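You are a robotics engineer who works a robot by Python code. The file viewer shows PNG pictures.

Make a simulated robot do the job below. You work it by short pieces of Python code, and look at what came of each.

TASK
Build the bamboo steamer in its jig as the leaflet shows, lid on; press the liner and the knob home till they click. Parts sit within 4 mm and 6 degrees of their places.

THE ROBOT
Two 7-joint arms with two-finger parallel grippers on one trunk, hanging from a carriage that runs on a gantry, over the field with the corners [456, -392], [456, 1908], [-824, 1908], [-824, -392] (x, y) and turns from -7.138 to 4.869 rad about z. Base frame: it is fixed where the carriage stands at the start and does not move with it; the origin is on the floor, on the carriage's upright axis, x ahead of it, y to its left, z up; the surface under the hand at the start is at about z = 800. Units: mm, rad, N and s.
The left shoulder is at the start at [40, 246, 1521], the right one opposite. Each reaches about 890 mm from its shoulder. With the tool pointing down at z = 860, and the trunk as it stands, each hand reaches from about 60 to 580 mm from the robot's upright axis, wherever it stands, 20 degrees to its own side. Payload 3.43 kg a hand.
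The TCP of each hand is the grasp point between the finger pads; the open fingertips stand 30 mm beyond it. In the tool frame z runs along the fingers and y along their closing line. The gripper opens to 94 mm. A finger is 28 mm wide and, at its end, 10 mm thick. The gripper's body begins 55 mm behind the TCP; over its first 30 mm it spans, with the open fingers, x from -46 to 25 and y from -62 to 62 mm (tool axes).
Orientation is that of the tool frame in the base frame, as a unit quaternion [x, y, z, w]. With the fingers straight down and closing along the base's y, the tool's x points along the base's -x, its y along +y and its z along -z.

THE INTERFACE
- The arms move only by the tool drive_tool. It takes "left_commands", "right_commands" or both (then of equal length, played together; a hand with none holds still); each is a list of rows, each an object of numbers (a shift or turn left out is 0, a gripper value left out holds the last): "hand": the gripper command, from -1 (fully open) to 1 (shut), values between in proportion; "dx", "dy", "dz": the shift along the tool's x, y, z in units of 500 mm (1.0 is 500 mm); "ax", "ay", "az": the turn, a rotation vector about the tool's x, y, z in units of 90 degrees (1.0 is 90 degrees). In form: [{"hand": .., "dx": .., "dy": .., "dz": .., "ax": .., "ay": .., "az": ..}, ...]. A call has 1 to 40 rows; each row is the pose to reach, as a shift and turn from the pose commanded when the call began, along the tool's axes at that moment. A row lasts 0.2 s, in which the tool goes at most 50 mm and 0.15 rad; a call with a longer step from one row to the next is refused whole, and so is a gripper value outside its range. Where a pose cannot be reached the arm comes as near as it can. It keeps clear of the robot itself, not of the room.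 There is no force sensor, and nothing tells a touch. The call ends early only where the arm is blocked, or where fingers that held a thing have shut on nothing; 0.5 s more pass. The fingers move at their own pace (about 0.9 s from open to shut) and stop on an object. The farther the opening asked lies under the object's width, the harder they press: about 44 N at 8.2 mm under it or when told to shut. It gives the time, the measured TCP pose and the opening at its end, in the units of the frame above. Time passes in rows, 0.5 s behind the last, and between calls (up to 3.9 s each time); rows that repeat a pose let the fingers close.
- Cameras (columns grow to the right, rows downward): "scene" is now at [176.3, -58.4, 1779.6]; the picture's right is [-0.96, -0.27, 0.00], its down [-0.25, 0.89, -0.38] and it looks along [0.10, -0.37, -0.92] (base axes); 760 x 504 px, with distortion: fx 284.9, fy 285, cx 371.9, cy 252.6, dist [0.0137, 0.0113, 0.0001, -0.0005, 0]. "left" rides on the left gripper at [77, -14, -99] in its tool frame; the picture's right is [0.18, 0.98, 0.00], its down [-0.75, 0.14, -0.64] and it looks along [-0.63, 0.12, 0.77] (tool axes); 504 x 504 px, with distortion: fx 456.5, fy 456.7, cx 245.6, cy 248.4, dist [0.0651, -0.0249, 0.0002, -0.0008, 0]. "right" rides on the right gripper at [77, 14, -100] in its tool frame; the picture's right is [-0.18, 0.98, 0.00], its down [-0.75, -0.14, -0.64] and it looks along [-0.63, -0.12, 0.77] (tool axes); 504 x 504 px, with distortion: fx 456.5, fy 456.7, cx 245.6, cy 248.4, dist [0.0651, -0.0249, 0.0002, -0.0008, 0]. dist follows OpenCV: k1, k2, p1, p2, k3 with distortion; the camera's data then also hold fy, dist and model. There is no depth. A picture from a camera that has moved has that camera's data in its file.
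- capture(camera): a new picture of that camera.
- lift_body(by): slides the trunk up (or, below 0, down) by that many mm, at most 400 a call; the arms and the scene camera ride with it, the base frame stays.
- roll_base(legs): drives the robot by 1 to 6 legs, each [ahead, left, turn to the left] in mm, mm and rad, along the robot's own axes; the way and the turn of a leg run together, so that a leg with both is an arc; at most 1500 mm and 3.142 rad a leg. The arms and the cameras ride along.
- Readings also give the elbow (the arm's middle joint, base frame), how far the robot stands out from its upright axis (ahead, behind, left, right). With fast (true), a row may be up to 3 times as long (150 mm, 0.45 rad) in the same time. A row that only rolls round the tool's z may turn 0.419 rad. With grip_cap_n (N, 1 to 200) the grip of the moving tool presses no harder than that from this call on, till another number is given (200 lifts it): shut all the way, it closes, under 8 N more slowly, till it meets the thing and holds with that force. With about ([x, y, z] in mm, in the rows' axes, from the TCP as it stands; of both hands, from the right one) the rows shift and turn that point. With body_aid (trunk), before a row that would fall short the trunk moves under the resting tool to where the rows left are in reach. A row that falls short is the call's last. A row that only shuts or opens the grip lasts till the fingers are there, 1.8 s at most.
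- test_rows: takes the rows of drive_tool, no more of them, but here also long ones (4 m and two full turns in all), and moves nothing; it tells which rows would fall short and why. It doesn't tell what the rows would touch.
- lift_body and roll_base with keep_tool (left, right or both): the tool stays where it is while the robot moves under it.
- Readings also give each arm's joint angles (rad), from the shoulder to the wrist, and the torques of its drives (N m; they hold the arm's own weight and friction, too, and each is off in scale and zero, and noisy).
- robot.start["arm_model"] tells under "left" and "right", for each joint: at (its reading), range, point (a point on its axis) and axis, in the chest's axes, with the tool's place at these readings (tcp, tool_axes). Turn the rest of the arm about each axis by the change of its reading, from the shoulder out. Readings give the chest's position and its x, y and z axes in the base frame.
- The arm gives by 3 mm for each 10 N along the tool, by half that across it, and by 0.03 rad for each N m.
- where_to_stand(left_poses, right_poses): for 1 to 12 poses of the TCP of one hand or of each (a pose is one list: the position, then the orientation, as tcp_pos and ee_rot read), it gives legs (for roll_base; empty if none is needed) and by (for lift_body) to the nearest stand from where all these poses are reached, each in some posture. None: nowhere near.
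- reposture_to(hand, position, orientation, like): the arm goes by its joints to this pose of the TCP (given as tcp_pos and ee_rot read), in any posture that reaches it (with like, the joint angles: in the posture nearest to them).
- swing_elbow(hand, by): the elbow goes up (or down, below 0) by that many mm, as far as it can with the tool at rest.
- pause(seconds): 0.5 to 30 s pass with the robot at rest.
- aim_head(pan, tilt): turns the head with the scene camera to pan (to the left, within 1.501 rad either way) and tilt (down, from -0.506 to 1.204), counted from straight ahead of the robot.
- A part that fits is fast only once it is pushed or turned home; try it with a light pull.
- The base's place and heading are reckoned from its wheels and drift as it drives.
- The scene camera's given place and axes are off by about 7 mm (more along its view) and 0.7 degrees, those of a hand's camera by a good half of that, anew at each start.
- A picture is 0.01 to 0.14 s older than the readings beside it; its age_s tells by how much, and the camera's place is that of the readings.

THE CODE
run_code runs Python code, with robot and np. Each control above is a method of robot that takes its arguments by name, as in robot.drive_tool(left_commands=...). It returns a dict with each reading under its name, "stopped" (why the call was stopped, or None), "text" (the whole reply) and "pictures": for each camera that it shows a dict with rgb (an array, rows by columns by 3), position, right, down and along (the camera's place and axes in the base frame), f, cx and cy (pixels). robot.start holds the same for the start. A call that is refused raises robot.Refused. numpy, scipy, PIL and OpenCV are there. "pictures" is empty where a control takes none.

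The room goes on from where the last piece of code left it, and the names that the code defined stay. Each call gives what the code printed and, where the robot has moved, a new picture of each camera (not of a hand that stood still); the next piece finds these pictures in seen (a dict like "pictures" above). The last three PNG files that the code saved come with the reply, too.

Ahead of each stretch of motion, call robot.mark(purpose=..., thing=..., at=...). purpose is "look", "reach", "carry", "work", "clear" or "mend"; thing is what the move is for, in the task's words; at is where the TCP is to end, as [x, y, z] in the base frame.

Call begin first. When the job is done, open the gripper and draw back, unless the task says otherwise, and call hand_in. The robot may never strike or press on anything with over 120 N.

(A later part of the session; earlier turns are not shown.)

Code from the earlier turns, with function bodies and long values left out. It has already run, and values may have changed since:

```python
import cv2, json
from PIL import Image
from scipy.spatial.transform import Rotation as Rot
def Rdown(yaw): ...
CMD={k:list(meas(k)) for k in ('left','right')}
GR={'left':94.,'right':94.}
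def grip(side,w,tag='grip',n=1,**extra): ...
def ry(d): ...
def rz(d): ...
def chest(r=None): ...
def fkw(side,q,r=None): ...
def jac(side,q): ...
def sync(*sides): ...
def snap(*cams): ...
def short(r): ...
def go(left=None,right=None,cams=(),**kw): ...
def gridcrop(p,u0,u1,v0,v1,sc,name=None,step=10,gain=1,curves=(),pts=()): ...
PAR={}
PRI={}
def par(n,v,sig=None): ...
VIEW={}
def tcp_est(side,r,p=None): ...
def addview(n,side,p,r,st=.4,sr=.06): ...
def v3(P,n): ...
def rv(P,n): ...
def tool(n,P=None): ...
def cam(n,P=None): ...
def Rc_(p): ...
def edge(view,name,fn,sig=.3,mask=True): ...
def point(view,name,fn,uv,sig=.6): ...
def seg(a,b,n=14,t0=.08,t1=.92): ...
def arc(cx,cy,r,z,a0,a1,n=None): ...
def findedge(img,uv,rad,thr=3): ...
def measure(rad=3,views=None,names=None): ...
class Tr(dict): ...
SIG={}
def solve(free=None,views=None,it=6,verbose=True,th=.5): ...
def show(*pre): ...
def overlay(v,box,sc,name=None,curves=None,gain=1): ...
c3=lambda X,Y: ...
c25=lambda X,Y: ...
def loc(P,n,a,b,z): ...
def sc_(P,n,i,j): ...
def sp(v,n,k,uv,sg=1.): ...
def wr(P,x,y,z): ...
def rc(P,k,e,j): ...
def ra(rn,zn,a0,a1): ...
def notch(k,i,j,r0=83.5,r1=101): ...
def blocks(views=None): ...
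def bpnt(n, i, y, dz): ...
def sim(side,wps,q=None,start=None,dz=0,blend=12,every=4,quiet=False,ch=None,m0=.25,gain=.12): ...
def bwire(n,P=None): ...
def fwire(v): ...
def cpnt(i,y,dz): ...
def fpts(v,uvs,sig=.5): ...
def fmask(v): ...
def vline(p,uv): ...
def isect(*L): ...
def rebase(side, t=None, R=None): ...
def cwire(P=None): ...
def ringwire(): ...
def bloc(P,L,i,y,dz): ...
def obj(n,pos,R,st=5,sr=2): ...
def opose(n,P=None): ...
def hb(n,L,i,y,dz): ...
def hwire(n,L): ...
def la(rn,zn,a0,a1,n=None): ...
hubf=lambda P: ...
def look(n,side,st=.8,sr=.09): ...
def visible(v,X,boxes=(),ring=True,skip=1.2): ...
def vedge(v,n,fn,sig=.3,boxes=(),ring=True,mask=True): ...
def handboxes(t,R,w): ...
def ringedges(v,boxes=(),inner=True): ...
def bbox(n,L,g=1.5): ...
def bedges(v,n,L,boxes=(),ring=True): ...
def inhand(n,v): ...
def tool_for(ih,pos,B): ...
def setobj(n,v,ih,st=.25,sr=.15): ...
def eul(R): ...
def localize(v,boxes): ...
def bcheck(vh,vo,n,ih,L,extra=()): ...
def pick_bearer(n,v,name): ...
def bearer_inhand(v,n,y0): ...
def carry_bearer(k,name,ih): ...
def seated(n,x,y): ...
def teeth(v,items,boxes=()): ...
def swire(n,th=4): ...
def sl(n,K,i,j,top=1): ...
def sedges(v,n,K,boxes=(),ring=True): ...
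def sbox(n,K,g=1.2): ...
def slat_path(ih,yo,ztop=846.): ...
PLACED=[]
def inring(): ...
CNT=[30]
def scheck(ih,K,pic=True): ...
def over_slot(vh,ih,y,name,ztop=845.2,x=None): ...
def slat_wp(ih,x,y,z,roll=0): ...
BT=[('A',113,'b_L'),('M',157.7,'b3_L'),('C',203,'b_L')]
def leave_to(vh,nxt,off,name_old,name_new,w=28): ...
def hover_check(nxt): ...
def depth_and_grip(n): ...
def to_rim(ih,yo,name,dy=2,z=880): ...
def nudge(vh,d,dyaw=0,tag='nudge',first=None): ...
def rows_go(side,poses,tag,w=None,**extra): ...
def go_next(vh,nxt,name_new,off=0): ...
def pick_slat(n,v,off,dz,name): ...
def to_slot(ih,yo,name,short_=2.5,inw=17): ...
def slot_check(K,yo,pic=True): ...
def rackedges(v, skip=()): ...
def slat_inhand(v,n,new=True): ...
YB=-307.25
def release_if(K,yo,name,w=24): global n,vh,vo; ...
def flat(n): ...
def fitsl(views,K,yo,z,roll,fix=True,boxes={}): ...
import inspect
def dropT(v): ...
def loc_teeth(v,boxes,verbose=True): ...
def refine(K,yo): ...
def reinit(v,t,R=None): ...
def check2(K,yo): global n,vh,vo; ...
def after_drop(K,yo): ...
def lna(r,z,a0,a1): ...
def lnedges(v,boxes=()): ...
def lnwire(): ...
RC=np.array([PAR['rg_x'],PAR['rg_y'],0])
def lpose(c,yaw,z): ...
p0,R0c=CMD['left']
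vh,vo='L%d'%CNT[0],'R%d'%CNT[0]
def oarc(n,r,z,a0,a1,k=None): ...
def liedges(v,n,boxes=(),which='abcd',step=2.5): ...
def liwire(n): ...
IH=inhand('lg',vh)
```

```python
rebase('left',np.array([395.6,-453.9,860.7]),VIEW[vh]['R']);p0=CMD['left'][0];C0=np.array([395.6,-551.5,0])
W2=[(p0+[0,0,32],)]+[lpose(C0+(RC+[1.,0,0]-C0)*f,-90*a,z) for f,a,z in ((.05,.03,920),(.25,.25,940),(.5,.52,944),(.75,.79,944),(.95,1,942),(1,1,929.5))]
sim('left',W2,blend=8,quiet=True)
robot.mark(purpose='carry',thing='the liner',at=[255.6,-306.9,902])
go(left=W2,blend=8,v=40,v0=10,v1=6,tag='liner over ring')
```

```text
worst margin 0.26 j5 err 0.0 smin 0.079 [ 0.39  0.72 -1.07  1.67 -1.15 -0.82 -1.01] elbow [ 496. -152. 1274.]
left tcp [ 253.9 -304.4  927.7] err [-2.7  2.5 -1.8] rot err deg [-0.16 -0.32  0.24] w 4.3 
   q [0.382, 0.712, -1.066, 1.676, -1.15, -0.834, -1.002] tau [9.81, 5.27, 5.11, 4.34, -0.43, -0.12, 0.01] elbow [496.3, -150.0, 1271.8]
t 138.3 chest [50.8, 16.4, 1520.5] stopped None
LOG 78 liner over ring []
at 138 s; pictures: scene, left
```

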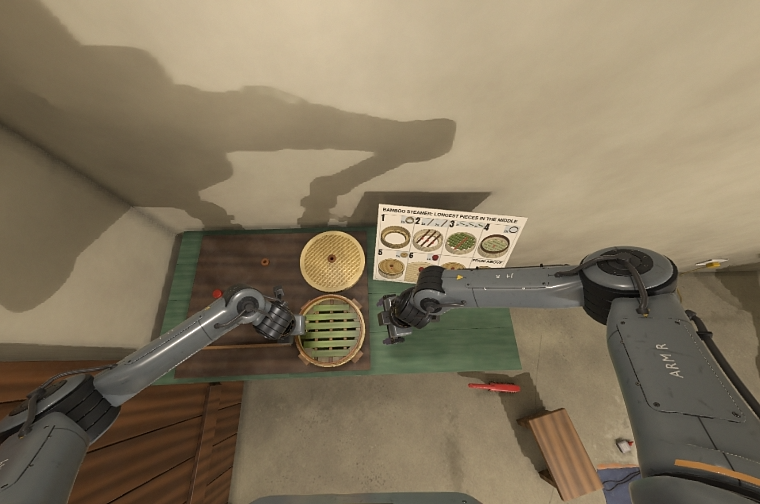

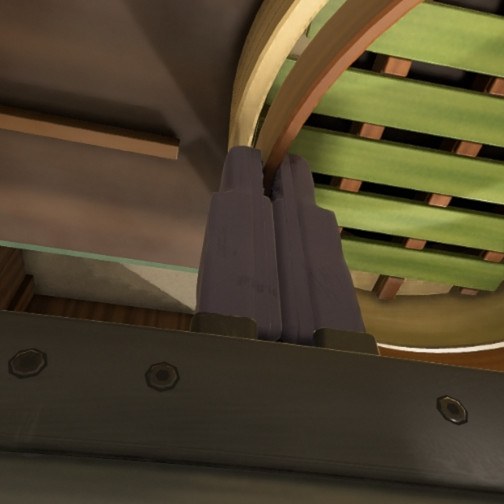

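```python
CNT[0]+=1;vh,vo,n='L%d'%CNT[0],'R%d'%CNT[0],'u%d'%CNT[0]
look(vh,'left');look(vo,'right');IH=(np.array([-.5,97.6,51.5]),Rdown(-90).T);setobj(n,vh,IH,2,1.5)
Image.fromarray(overlay(vh,(0,504,0,380),2.5,curves=liwire(n)+ringwire(),gain=1.1)).save('a.png');Image.fromarray(overlay(vo,(60,460,100,400),3.2,curves=liwire(n)+ringwire())).save('b.png')
```

```text
L72 tcp by picture [ 255.5  -304.94  927.4 ] last [ 253.86 -304.88  927.79]
R72 tcp by picture [ -14.77 -312.4   965.66] last [ -15.36 -312.29  965.17]
at 138 s; pictures: a.png, b.png
```

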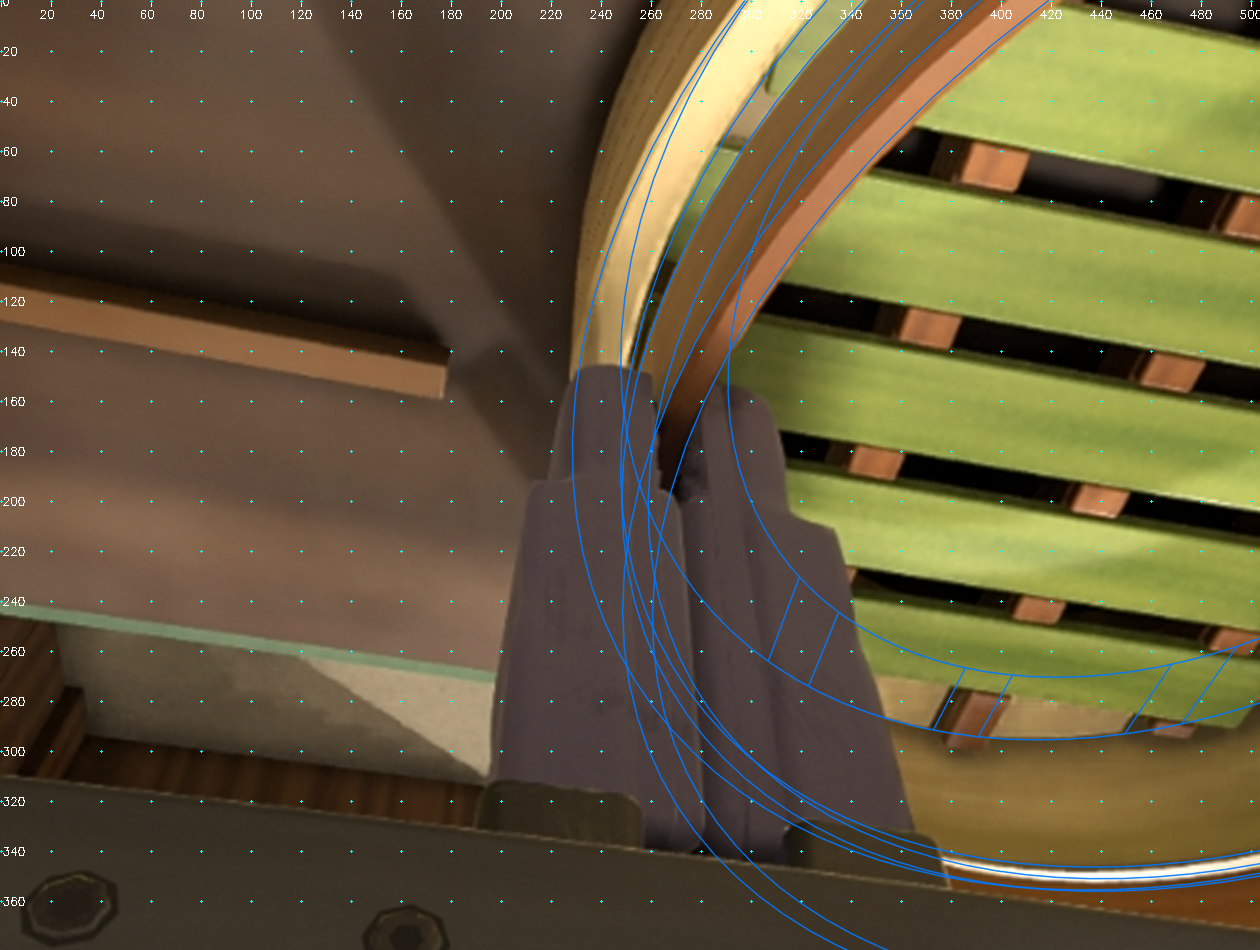

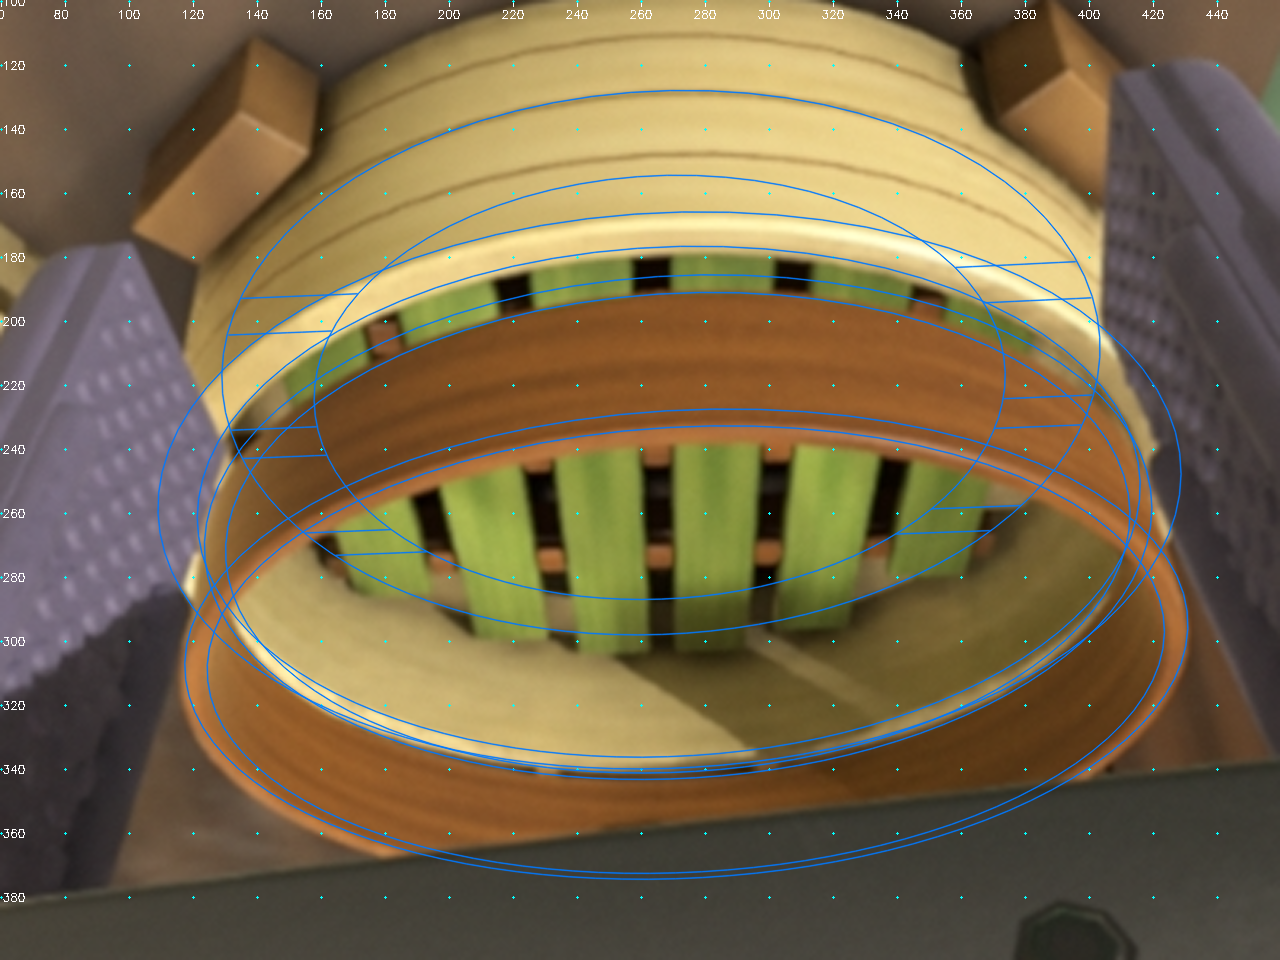

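```python
def liboxes(n,g=1.5):
    t,R=opose(n);return [(t,R@rz(a),np.array([95.4-g-.4,-9.5,-g]),np.array([99.6+g,9.5,29+g])) for a in range(0,360,10)]
def toothx(v,boxes):
    c=cam(v)['position']
    for nm,x,L in BT:
        for k in range(-2,3):
            s_=1 if c[0]<PAR['F'+nm+'_tx'] else -1
            vedge(v,'Fx%s%d'%(nm,k),lambda P,nm=nm,k=k,s_=s_:seg(np.array([P['F'+nm+'_tx']+s_*4.9,YB+28*k-2,838.5]),np.array([P['F'+nm+'_tx']+s_*4.9,YB+28*k+2,838.5]),4,0,1),.6,boxes)
reinit(vo,tool('R71')[0])
for a in 'xyz': PAR[vo+'_r'+a]=PAR['R71_r'+a]
setobj(n,vh,IH,2,1.5);PAR[n+'_tz']+=1.5;PAR[n+'_ry']=1
for it in range(2):
    liedges(vo,n,handboxes(*tool(vh),5),'abc');liedges(vh,n,(),'abd')
    for rad in ((4,3) if it==0 else (2,)): measure(rad,[vh,vo],[n]);solve(free=[n+'_'],views=[vh,vo],verbose=False)
    localize(vo,liboxes(n)+inring());ringedges(vh,liboxes(n)+inring());toothx(vh,liboxes(n))
    for a,K_ in PLACED: pass
    for rad in (4,2): measure(rad,[vh]);solve(free=[n+'_',vh+'_',vo+'_'],views=[vh,vo],verbose=False)
measure(2,[vh,vo]);solve(free=[n+'_',vh+'_',vo+'_','li_'],views=[vh,vo],th=.8)
def lireport():
    t,R=opose(n);print('liner offset',(t-RC).round(2),'tilt',eul(R)[:2] if abs(eul(R)[2])<5 else '', 'normal deg',np.degrees(R[:2,2]).round(2),'sig',[round(SIG[n+'_'+a],2) for a in ('tx','ty','tz','rx','ry')],'tool',tool(vh)[0],eul(tool(vh)[1]@Rdown(-180).T))
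lireport();print({k:round(PAR[k],2) for k in PAR if k.startswith('li_')},inhand(n,vh)[0])
Image.fromarray(overlay(vh,(150,504,0,380),2.5,gain=1.1)).save('a.png');Image.fromarray(overlay(vo,(60,460,100,400),3.2)).save('b.png')
```

```text
median abs 0.23 n 170 bad: []
median abs 0.26 n 170 bad: []
median abs 0.21 n 245 bad: [('L72', 'ri#0', 0.9), ('L72', 'FxC-1#0', 0.8), ('L72', 'FxC0#0', 0.9), ('L72', 'FxC1#0', 1.0)]
liner offset [ -0.49   1.35 877.74] tilt  normal deg [-0.13  0.79] sig [np.float64(0.24), np.float64(0.43), np.float64(0.28), np.float64(0.12), np.float64(0.16)] tool [ 254.52 -305.58  927.95] [-0.4  -0.21  0.18]
{'li_Ro': np.float64(99.47), 'li_Ri': np.float64(95.19), 'li_h': np.float64(27.8)} [-0.68 97.14 49.86]
at 138 s; pictures: a.png, b.png
```

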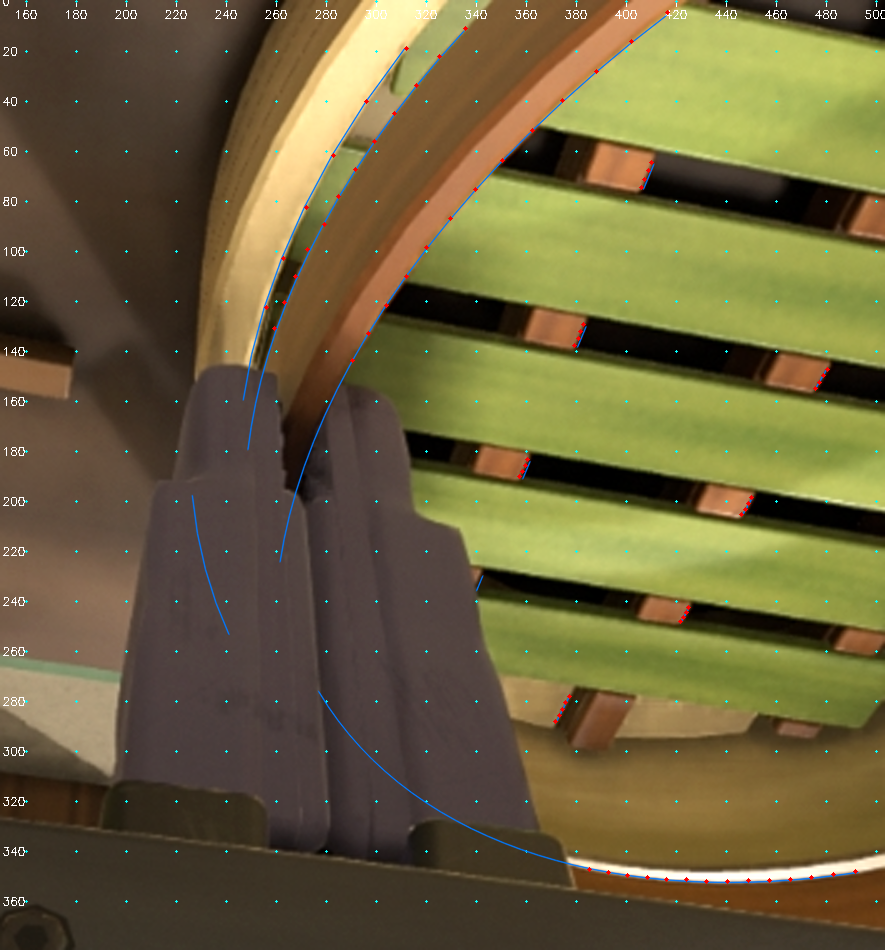

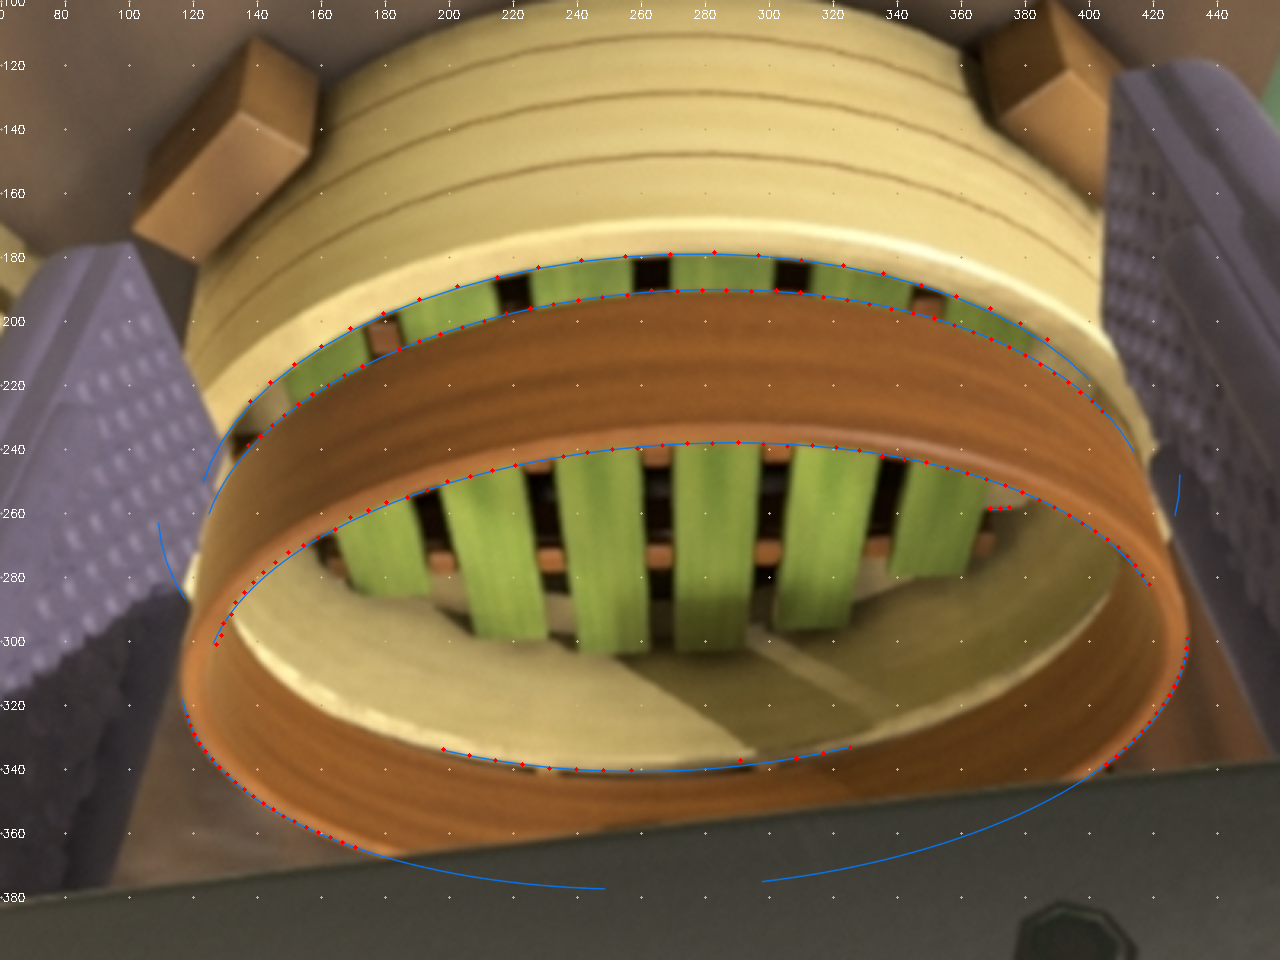

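```python
def imshift(v0,v1,boxes):
    out=[]
    for x0,x1,y0,y1 in boxes:
        a=VIEW[v0]['img'][y0:y1,x0:x1].mean(2).astype(np.float32);b=VIEW[v1]['img'][y0:y1,x0:x1].mean(2).astype(np.float32)
        try: cc,W_=cv2.findTransformECC(a,b,np.eye(2,3,dtype=np.float32),cv2.MOTION_TRANSLATION,(3,60,1e-5),None,3);out.append(np.r_[W_[:,2],cc].round(2).tolist())
        except Exception as e: out.append(None)
    return out
def samepose(v,v0,st=.05,sr=.01):
    t,R=tool(v0);VIEW[v]['t']=t.copy();VIEW[v]['R']=R.copy()
    for a in 'xyz': PAR[v+'_t'+a]=0;PAR[v+'_r'+a]=0;PRI[v+'_t'+a]=(0,st);PRI[v+'_r'+a]=(0,sr)
SB=[(105,175,100,170),(350,405,90,160),(420,500,30,110)]
print(imshift('R71',vo,SB),imshift('R52',vo,SB),tool('R52')[0],tool('R71')[0],tool('R55')[0])
def slatlines(v,boxes):
    c=cam(v)['position']
    for yo,L in ((-70,50),(-42,75),(-14,88),(14,88),(42,75),(70,50)):
        for s_ in (-1,1):
            top=(c[1]-(YB+yo))*s_<10
            if top: vedge(v,'Sy%d%d'%(yo,s_),lambda P,yo=yo,s_=s_,L=L:seg(np.array([158-L,YB+yo+s_*9.87,838.7]),np.array([158+L,YB+yo+s_*9.87,838.7]),24,0,1),1.2,boxes)
samepose(vo,'R71');slatlines(vh,liboxes(n))
for rad in (3,2): measure(rad,[vh,vo]);solve(free=[n+'_',vh+'_',vo+'_','li_'],views=[vh,vo],th=.8)
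lireport();print({k:round(PAR[k],2) for k in PAR if k.startswith('li_')},inhand(n,vh)[0])
Image.fromarray(overlay(vh,(150,504,0,380),2.5,gain=1.1)).save('a.png')
```

```text
[[-0.019999999552965164, -0.09000000357627869, 1.0], [-0.019999999552965164, -0.05999999865889549, 1.0], [-0.10999999940395355, -0.029999999329447746, 1.0]] [[-0.23999999463558197, 0.20000000298023224, 0.9900000095367432], [-0.3100000023841858, 0.17000000178813934, 0.9900000095367432], [-0.47999998927116394, 0.18000000715255737, 0.9700000286102295]] [ -15.08 -312.52  965.29] [ -15.05 -312.36  965.01] [ -15.3  -312.39  965.25]
median abs 0.24 n 304 bad: [('L72', 'ri#0', 1.0), ('L72', 'FxC-1#0', 0.8), ('L72', 'FxC0#0', 0.9), ('L72', 'FxC1#0', 0.9), ('L72', 'Sy701#0', 0.8)]
median abs 0.24 n 307 bad: [('L72', 'ri#0', 1.0), ('L72', 'FxC0#0', 0.9), ('L72', 'FxC1#0', 0.9), ('L72', 'Sy701#0', 0.8)]
liner offset [ -0.49   1.28 877.76] tilt  normal deg [-0.1   0.79] sig [np.float64(0.21), np.float64(0.14), np.float64(0.21), np.float64(0.1), np.float64(0.15)] tool [ 254.46 -305.56  927.82] [-0.38 -0.2   0.19]
{'li_Ro': np.float64(99.4), 'li_Ri': np.float64(95.11), 'li_h': np.float64(27.68)} [-0.57 97.08 49.71]
at 138 s; pictures: a.png
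```

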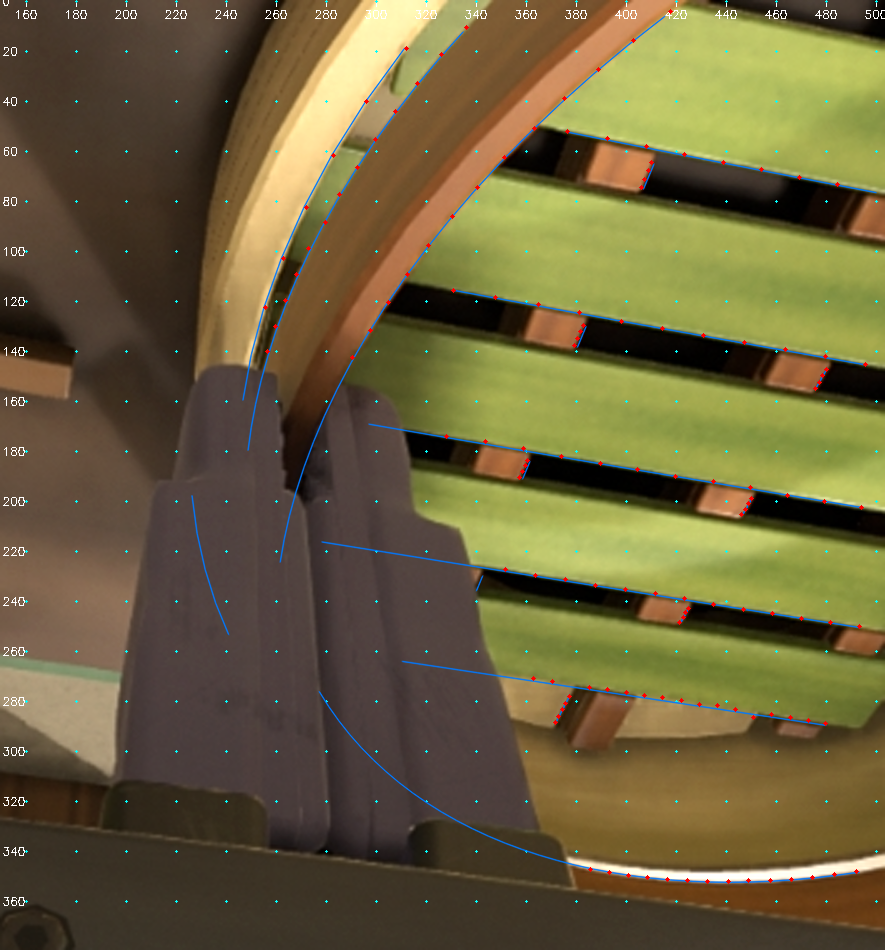

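```python
IH=inhand(n,vh);rebase('left',*tool(vh));p0,R0c=CMD['left'];t,R=opose(n)
dR=Rot.align_vectors([[0,0,1]],[R[:,2]])[0].as_matrix()
pe,Re=tool_for(IH,[RC[0],RC[1],866.0],dR@R);print(pe,pe-p0,eul(Re@R0c.T))
rows_go('left',[(pe+[0,0,6.5],Re),(pe+[0,0,3],Re),(pe,Re)],'liner in mouth')
```

```text
[ 255.04 -307.52  915.89] [  0.58  -1.97 -11.92] [ 0.79  0.1  -0.  ]
left tcp [ 256.  -306.5  915.1] err [ 1.   1.  -0.8] rot err deg [0.32 0.35 0.06] w 4.3 
   q [0.384, 0.7, -1.072, 1.623, -1.119, -0.805, -1.049] tau [9.35, 6.2, 5.15, 3.3, -0.49, -0.24, -0.05] elbow [490.0, -151.3, 1269.4]
t 139.3 chest [50.7, 16.4, 1520.5] stopped None
LOG 79 liner in mouth []
at 139 s; pictures: scene, left
```

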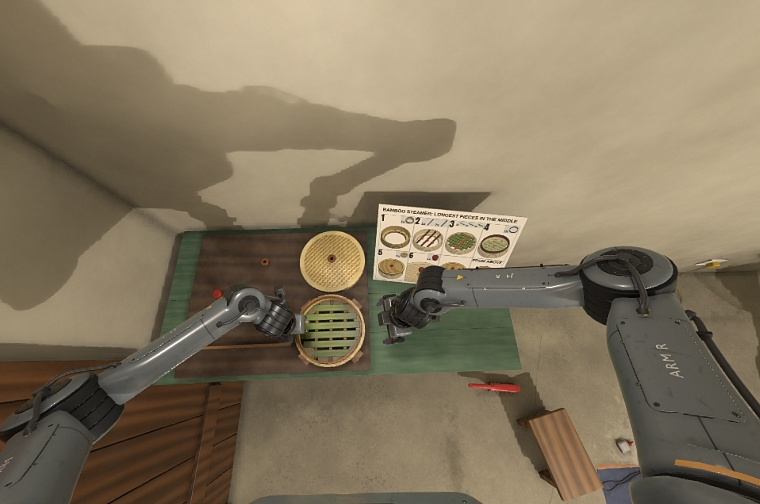

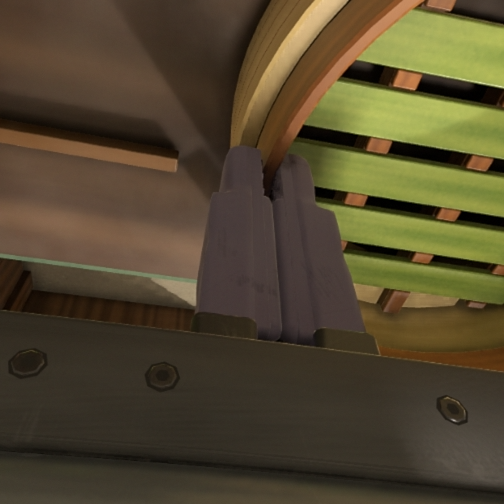

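```python
def licheck(held=True,guess=None,vref='R71'):
    global vh,vo,n
    CNT[0]+=1;vh,vo,n='L%d'%CNT[0],'R%d'%CNT[0],'u%d'%CNT[0]
    look(vh,'left');look(vo,'right');print('ring in right picture moved by',np.round([s_[:2] for s_ in imshift(vref,vo,SB+[(200,330,90,160)])],2).tolist());samepose(vo,vref)
    reinit(vh,CMD['left'][0]*.6+VIEW[vh]['t']*.4)
    if held: setobj(n,vh,IH,2,1.5)
    else: obj(n,guess,np.eye(3),3,1.5)
    ringedges(vh,liboxes(n)+inring());toothx(vh,liboxes(n));slatlines(vh,liboxes(n))
    for rad in (4,2): measure(rad,[vh]);solve(free=[vh+'_'],views=[vh],verbose=False)
    if held: setobj(n,vh,IH,2,1.5)
    for it in range(2):
        liedges(vo,n,handboxes(*tool(vh),GR['left']+5),'bc');liedges(vh,n,(),'bd')
        for rad in ((5,3) if it==0 else (2,)): measure(rad,[vh,vo],[n]);solve(free=[n+'_',vh+'_'],views=[vh,vo],verbose=it==1,th=1)
    lireport();print('in hand',inhand(n,vh)[0])
    Image.fromarray(overlay(vh,(150,504,0,380),2.5,gain=1.1)).save('a.png');Image.fromarray(overlay(vo,(60,460,100,400),3.2)).save('b.png')
licheck()
```

```text
L73 tcp by picture [ 255.52 -306.93  915.91] last [ 255.82 -307.14  915.51]
R73 tcp by picture [ -14.99 -312.41  965.65] last [ -15.62 -312.32  965.14]
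ring in right picture moved by [[-0.0, 0.12], [-0.08, 0.16], [-0.11, 0.17], [0.11, 0.19]]
median abs 0.4 n 207 bad: [('L73', 'Sy701#0', 1.1)]
liner offset [  0.51  -0.31 865.7 ] tilt  normal deg [-0.89 -0.59] sig [np.float64(0.25), np.float64(0.21), np.float64(0.14), np.float64(0.12), np.float64(0.13)] tool [ 255.17 -307.44  915.25] [0.65 0.08 0.15]
in hand [ 0.08 96.54 49.68]
at 139 s; pictures: a.png, b.png
```

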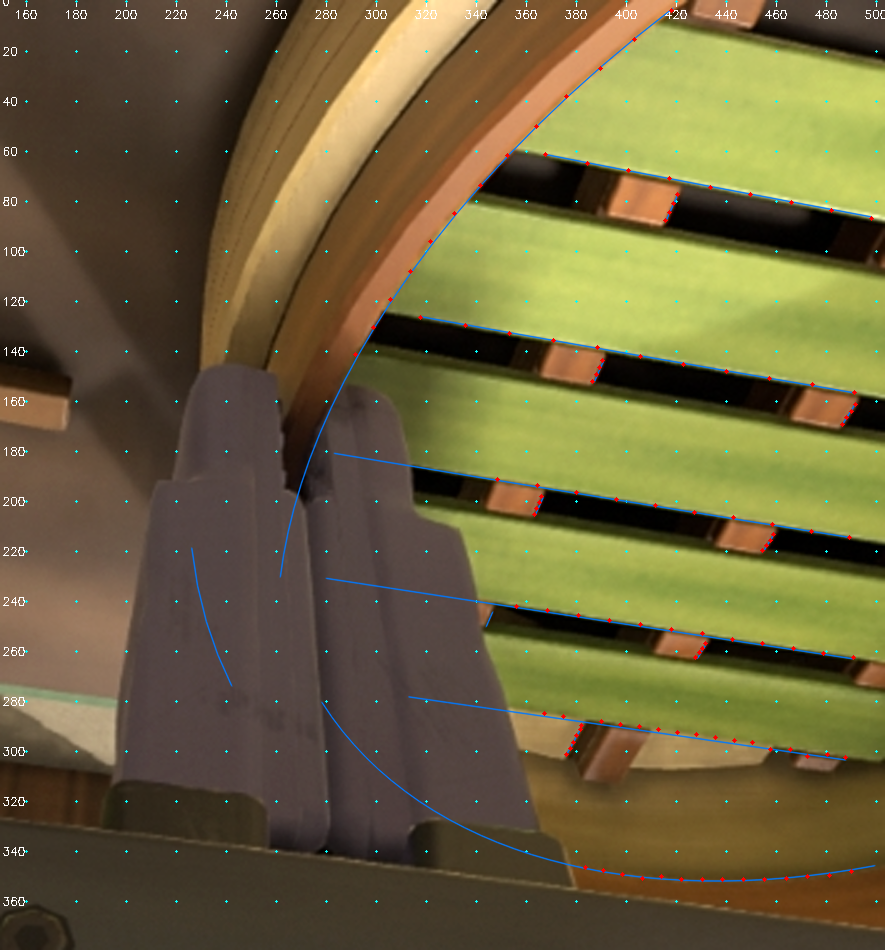

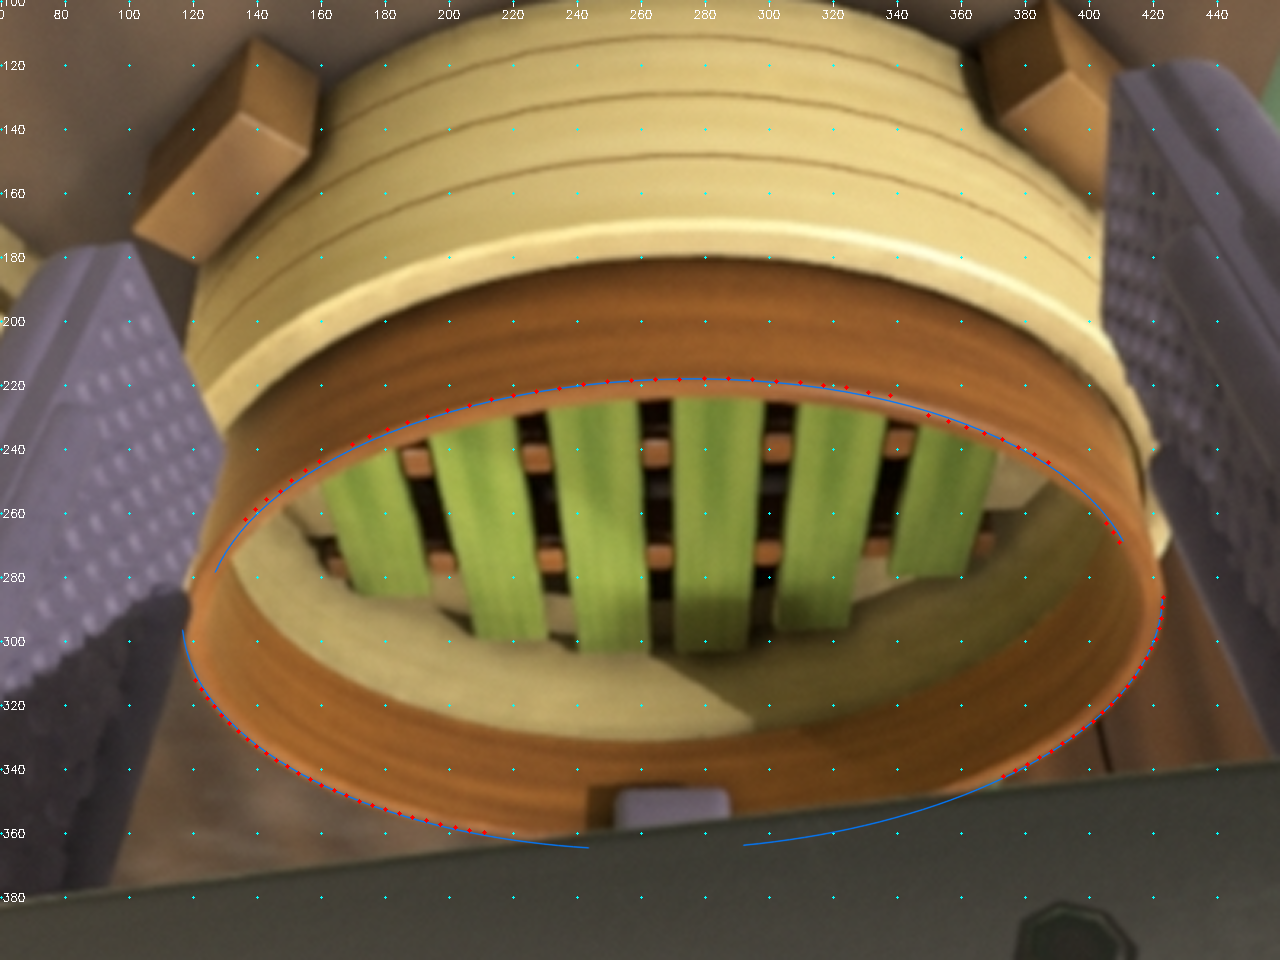

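```python
def lirefit(rads=(3,2)):
    for it in range(2):
        liedges(vo,n,handboxes(*tool(vh),GR['left']+5),'bcd');liedges(vh,n,(),'bd')
        for rad in (rads if it==0 else (2,)): measure(rad,[vh,vo],[n]);solve(free=[n+'_',vh+'_'],views=[vh,vo],verbose=it==1,th=1)
    lireport();print('in hand',inhand(n,vh)[0])
    Image.fromarray(overlay(vo,(60,460,100,400),3.2)).save('b.png')
PAR[n+'_tz']+=1.5;PAR[n+'_ry']+=1.1;lirefit()
print(imshift('L72',vh,[(340,400,0,50)]))
Image.fromarray(np.vstack([np.hstack([gridcrop(cam(v),250,430,0,160,4,step=50) for v in ('L72',vh)]),np.hstack([gridcrop(cam(v),324,504,320,380,4,step=50) for v in ('L72',vh)])])).save('a.png')
```

```text
median abs 0.28 n 280 bad: []
liner offset [  0.3   -0.19 866.7 ] tilt  normal deg [ 0.43 -0.24] sig [np.float64(0.24), np.float64(0.16), np.float64(0.13), np.float64(0.1), np.float64(0.13)] tool [ 255.66 -307.75  915.85] [0.66 0.15 0.12]
in hand [-0.29 97.19 49.4 ]
[[0.10999999940395355, 0.07000000029802322, 0.9800000190734863]]
at 139 s; pictures: b.png, a.png
```

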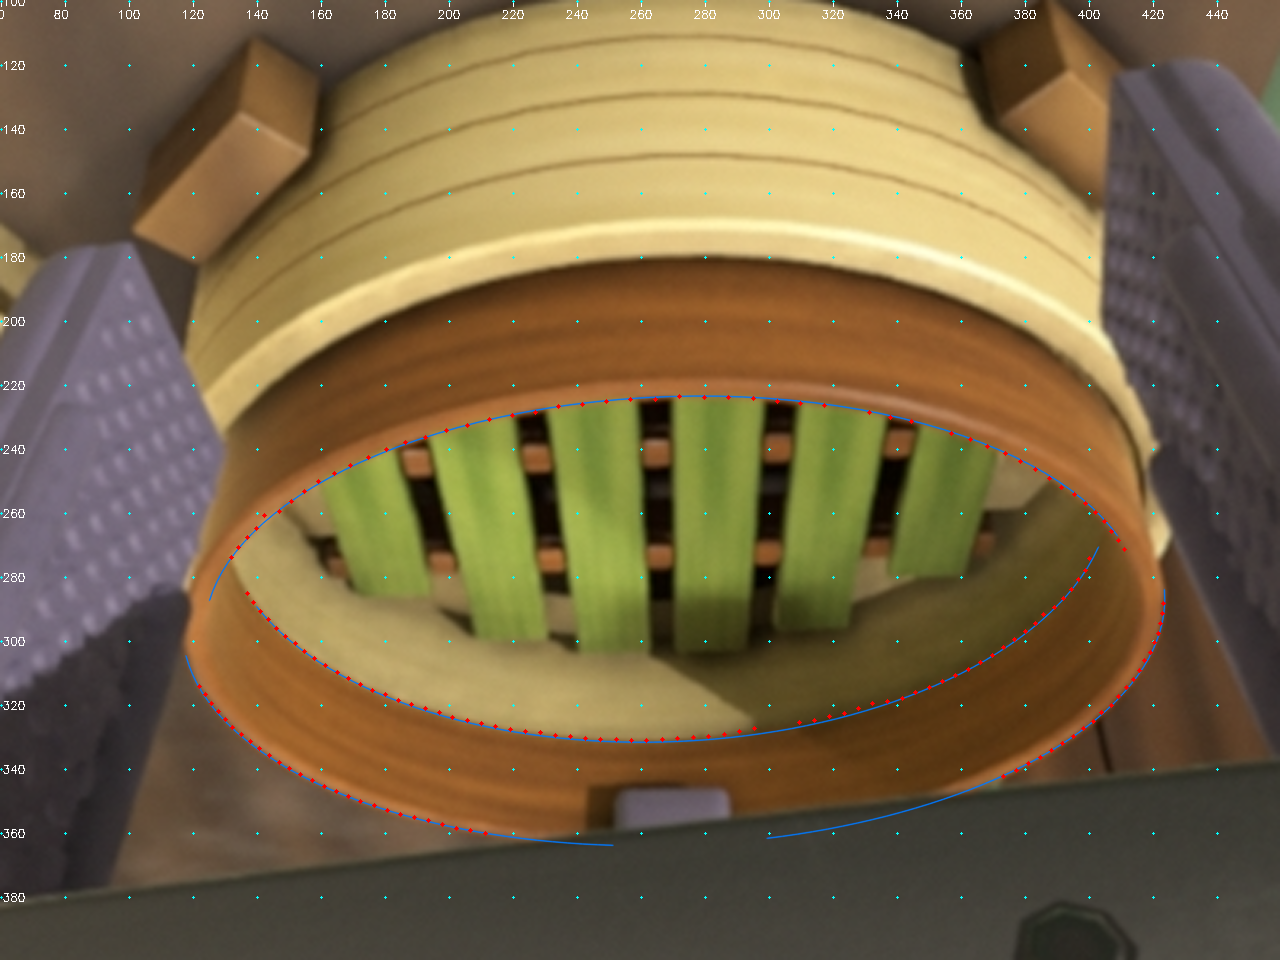

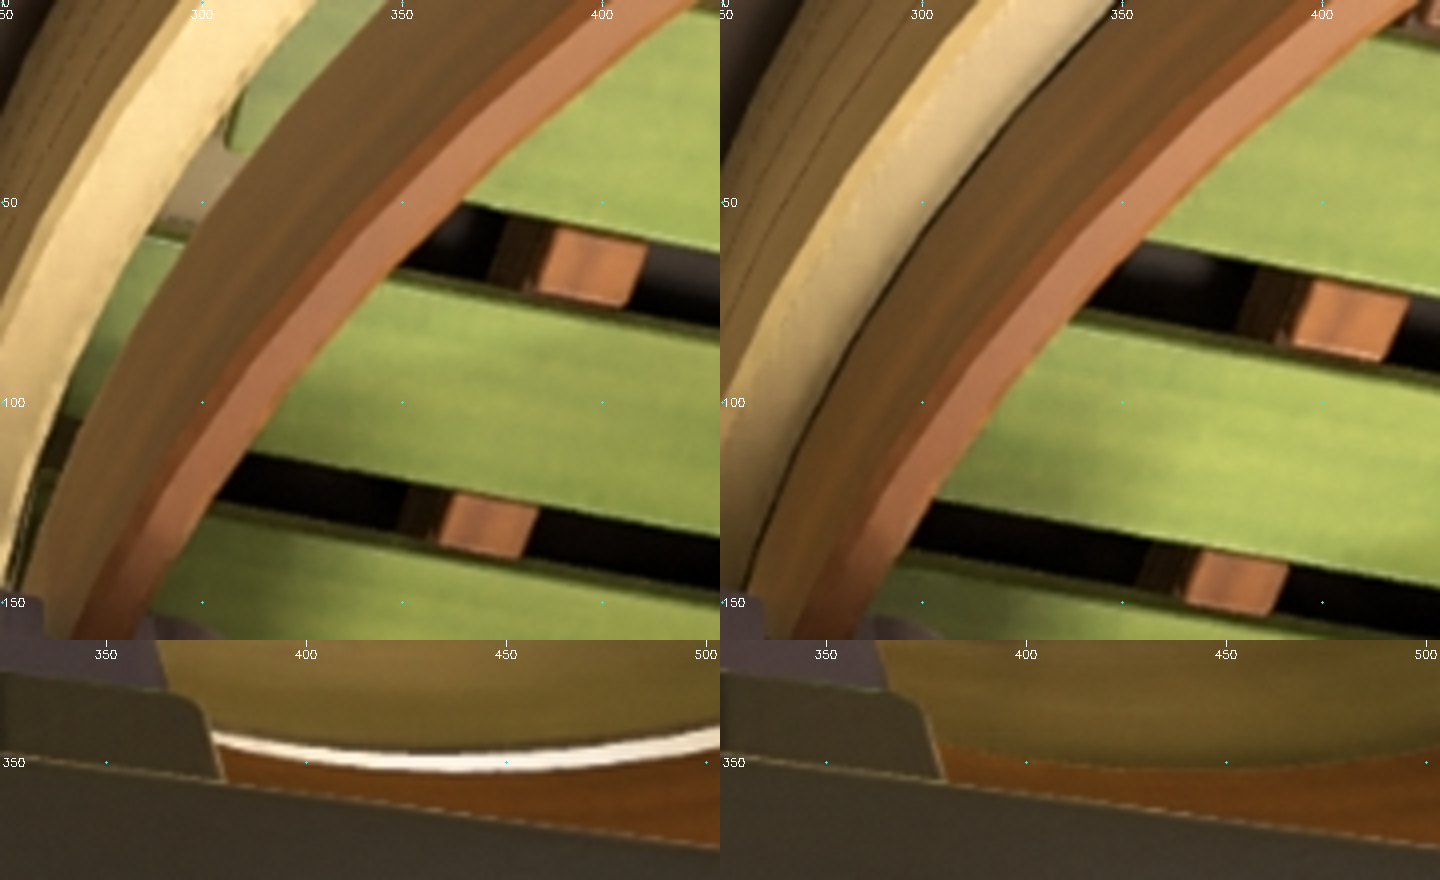

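```python
IH=inhand(n,vh);rebase('left',*tool(vh));p0,R0c=CMD['left']
d=np.array([-.2,.1,0]);Re=ry(-.15)@R0c
rows_go('left',[(p0+d+[0,0,z],Re) for z in (-3,-7,-11,-13.4)],'liner deeper')
```

```text
left tcp [ 256.4 -306.3  903. ] err [0.9 1.3 0.5] rot err deg [ 0.07 -0.4   0.2 ] w 4.3 
   q [0.38, 0.684, -1.091, 1.581, -1.073, -0.808, -1.087] tau [9.09, 4.93, 4.85, 3.51, -0.37, -0.09, -0.08] elbow [483.0, -152.3, 1263.9]
t 140.6 chest [50.8, 16.4, 1520.5] stopped None
LOG 80 liner deeper []
at 141 s; pictures: scene, left
```

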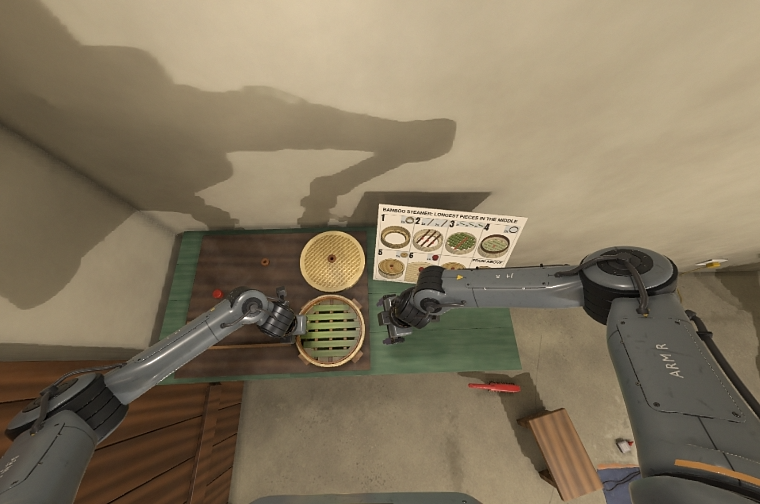

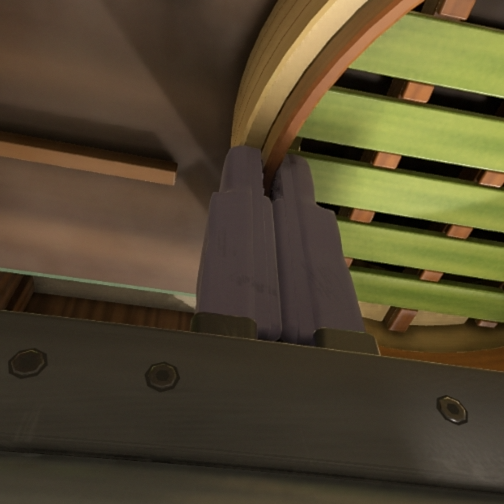

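```python
def licheck(held=True,guess=None,vref='R71',rads=(3,2)):
    global vh,vo,n
    CNT[0]+=1;vh,vo,n='L%d'%CNT[0],'R%d'%CNT[0],'u%d'%CNT[0]
    look(vh,'left');look(vo,'right');print('ring in right picture moved by',np.round([s_[:2] for s_ in imshift(vref,vo,SB+[(200,330,90,160)])],2).tolist());samepose(vo,vref)
    reinit(vh,CMD['left'][0]*.6+VIEW[vh]['t']*.4)
    if held: setobj(n,vh,IH,2,1.5)
    else: obj(n,guess,np.eye(3),3,1.5)
    ringedges(vh,liboxes(n)+inring());toothx(vh,liboxes(n));slatlines(vh,liboxes(n))
    for rad in (4,2): measure(rad,[vh]);solve(free=[vh+'_'],views=[vh],verbose=False)
    if held: setobj(n,vh,IH,2,1.5)
    lirefit(rads);Image.fromarray(overlay(vh,(150,504,0,380),2.5,gain=1.1)).save('a.png')
licheck()
```

```text
L74 tcp by picture [ 255.39 -306.02  903.38] last [ 255.98 -306.39  902.71]
R74 tcp by picture [ -14.78 -312.51  965.66] last [ -15.41 -312.37  965.18]
ring in right picture moved by [[0.09, -0.16], [-0.23, 0.09], [0.05, -0.22], [0.27, 0.33]]
median abs 0.26 n 298 bad: []
liner offset [  0.17   0.41 852.89] tilt  normal deg [ 0.03 -0.24] sig [np.float64(0.2), np.float64(0.17), np.float64(0.14), np.float64(0.1), np.float64(0.11)] tool [ 255.26 -307.26  902.92] [ 0.73 -0.34  0.17]
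in hand [-0.41 97.33 49.47]
at 141 s; pictures: b.png, a.png
```

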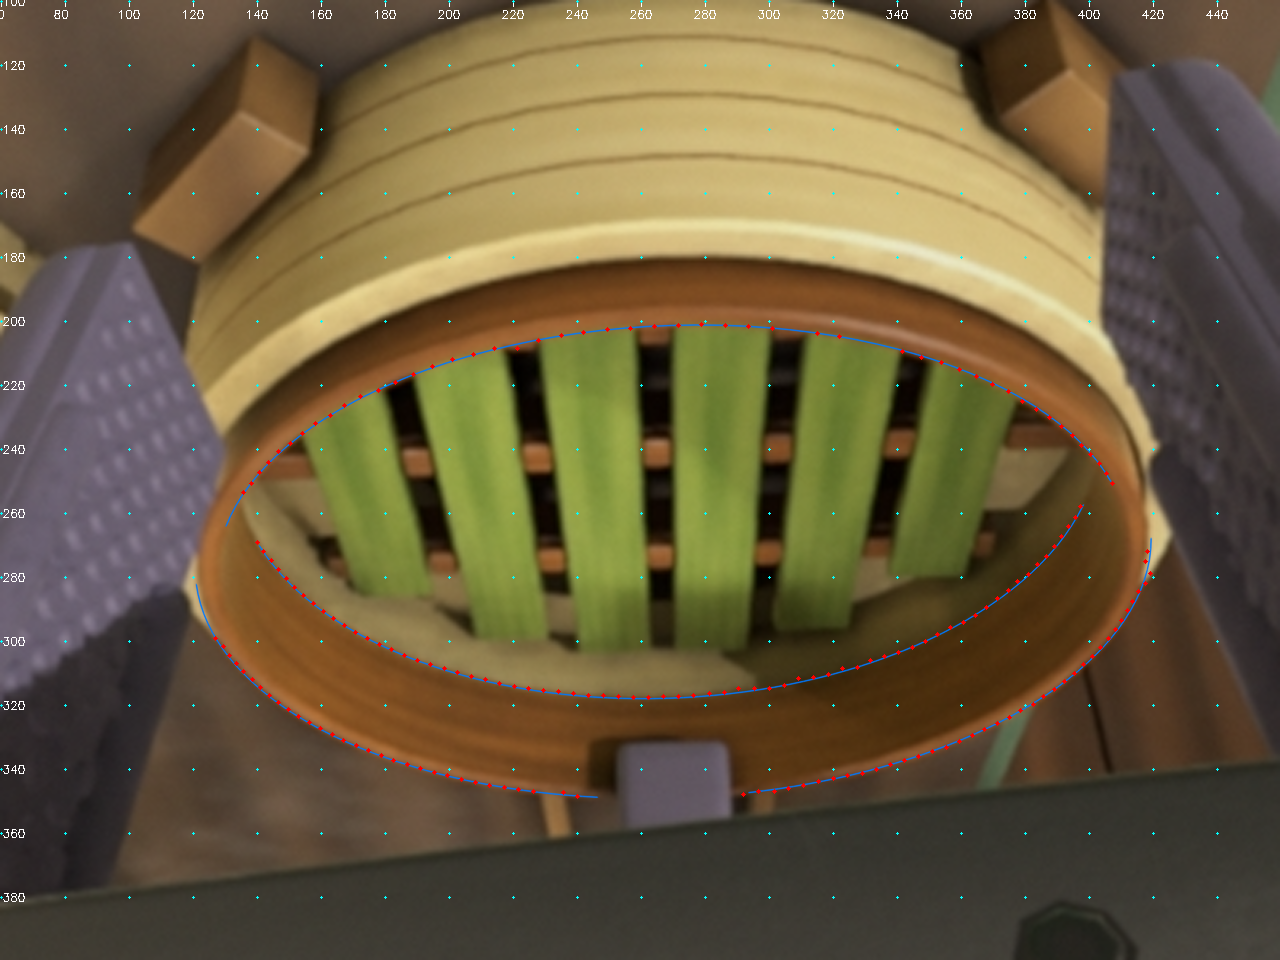

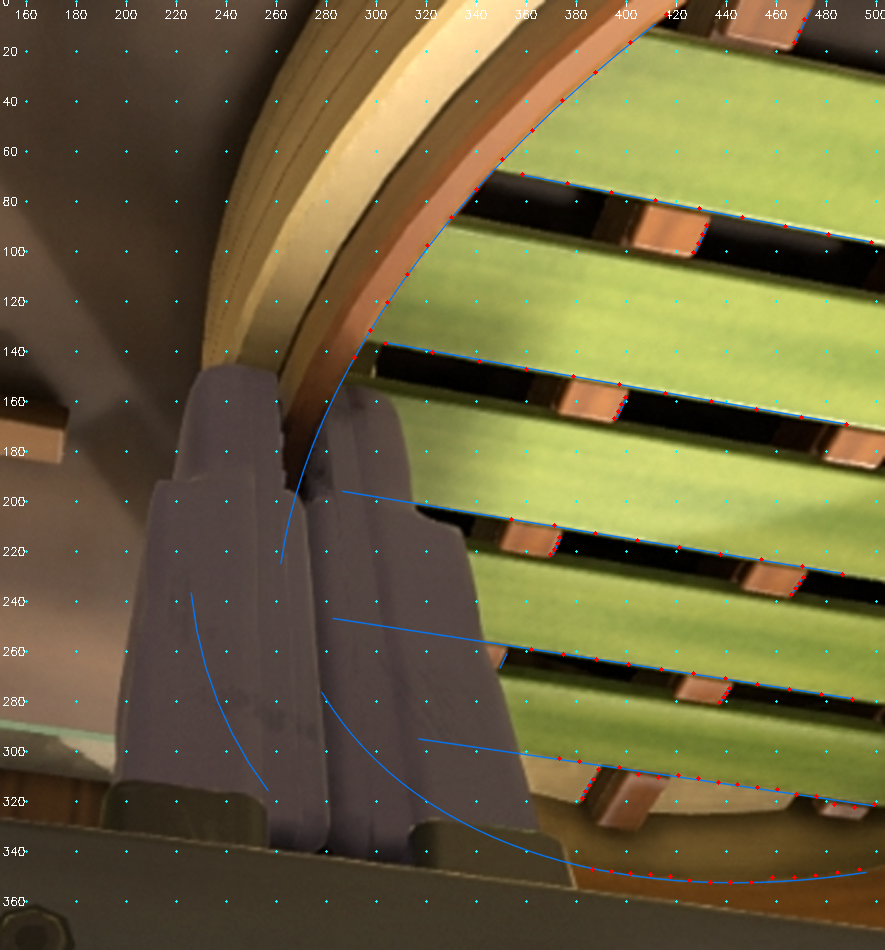

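```python
rebase('left',*tool(vh))
robot.mark(purpose='clear',thing='the liner',at=CMD['left'][0].tolist());grip('left',18,tag='release liner')
```

```text
left tcp [ 256.3 -306.3  902.8] err [ 1.   1.  -0.1] rot err deg [-0.   -0.07  0.15] w 18.2 
   q [0.38, 0.684, -1.091, 1.581, -1.073, -0.808, -1.087] tau [9.52, 5.5, 4.82, 3.79, -0.48, -0.05, -0.04] elbow [483.0, -152.3, 1263.9]
t 141.3 chest [50.8, 16.4, 1520.5] stopped None
LOG 81 release liner []
at 141 s; pictures: scene, left
```

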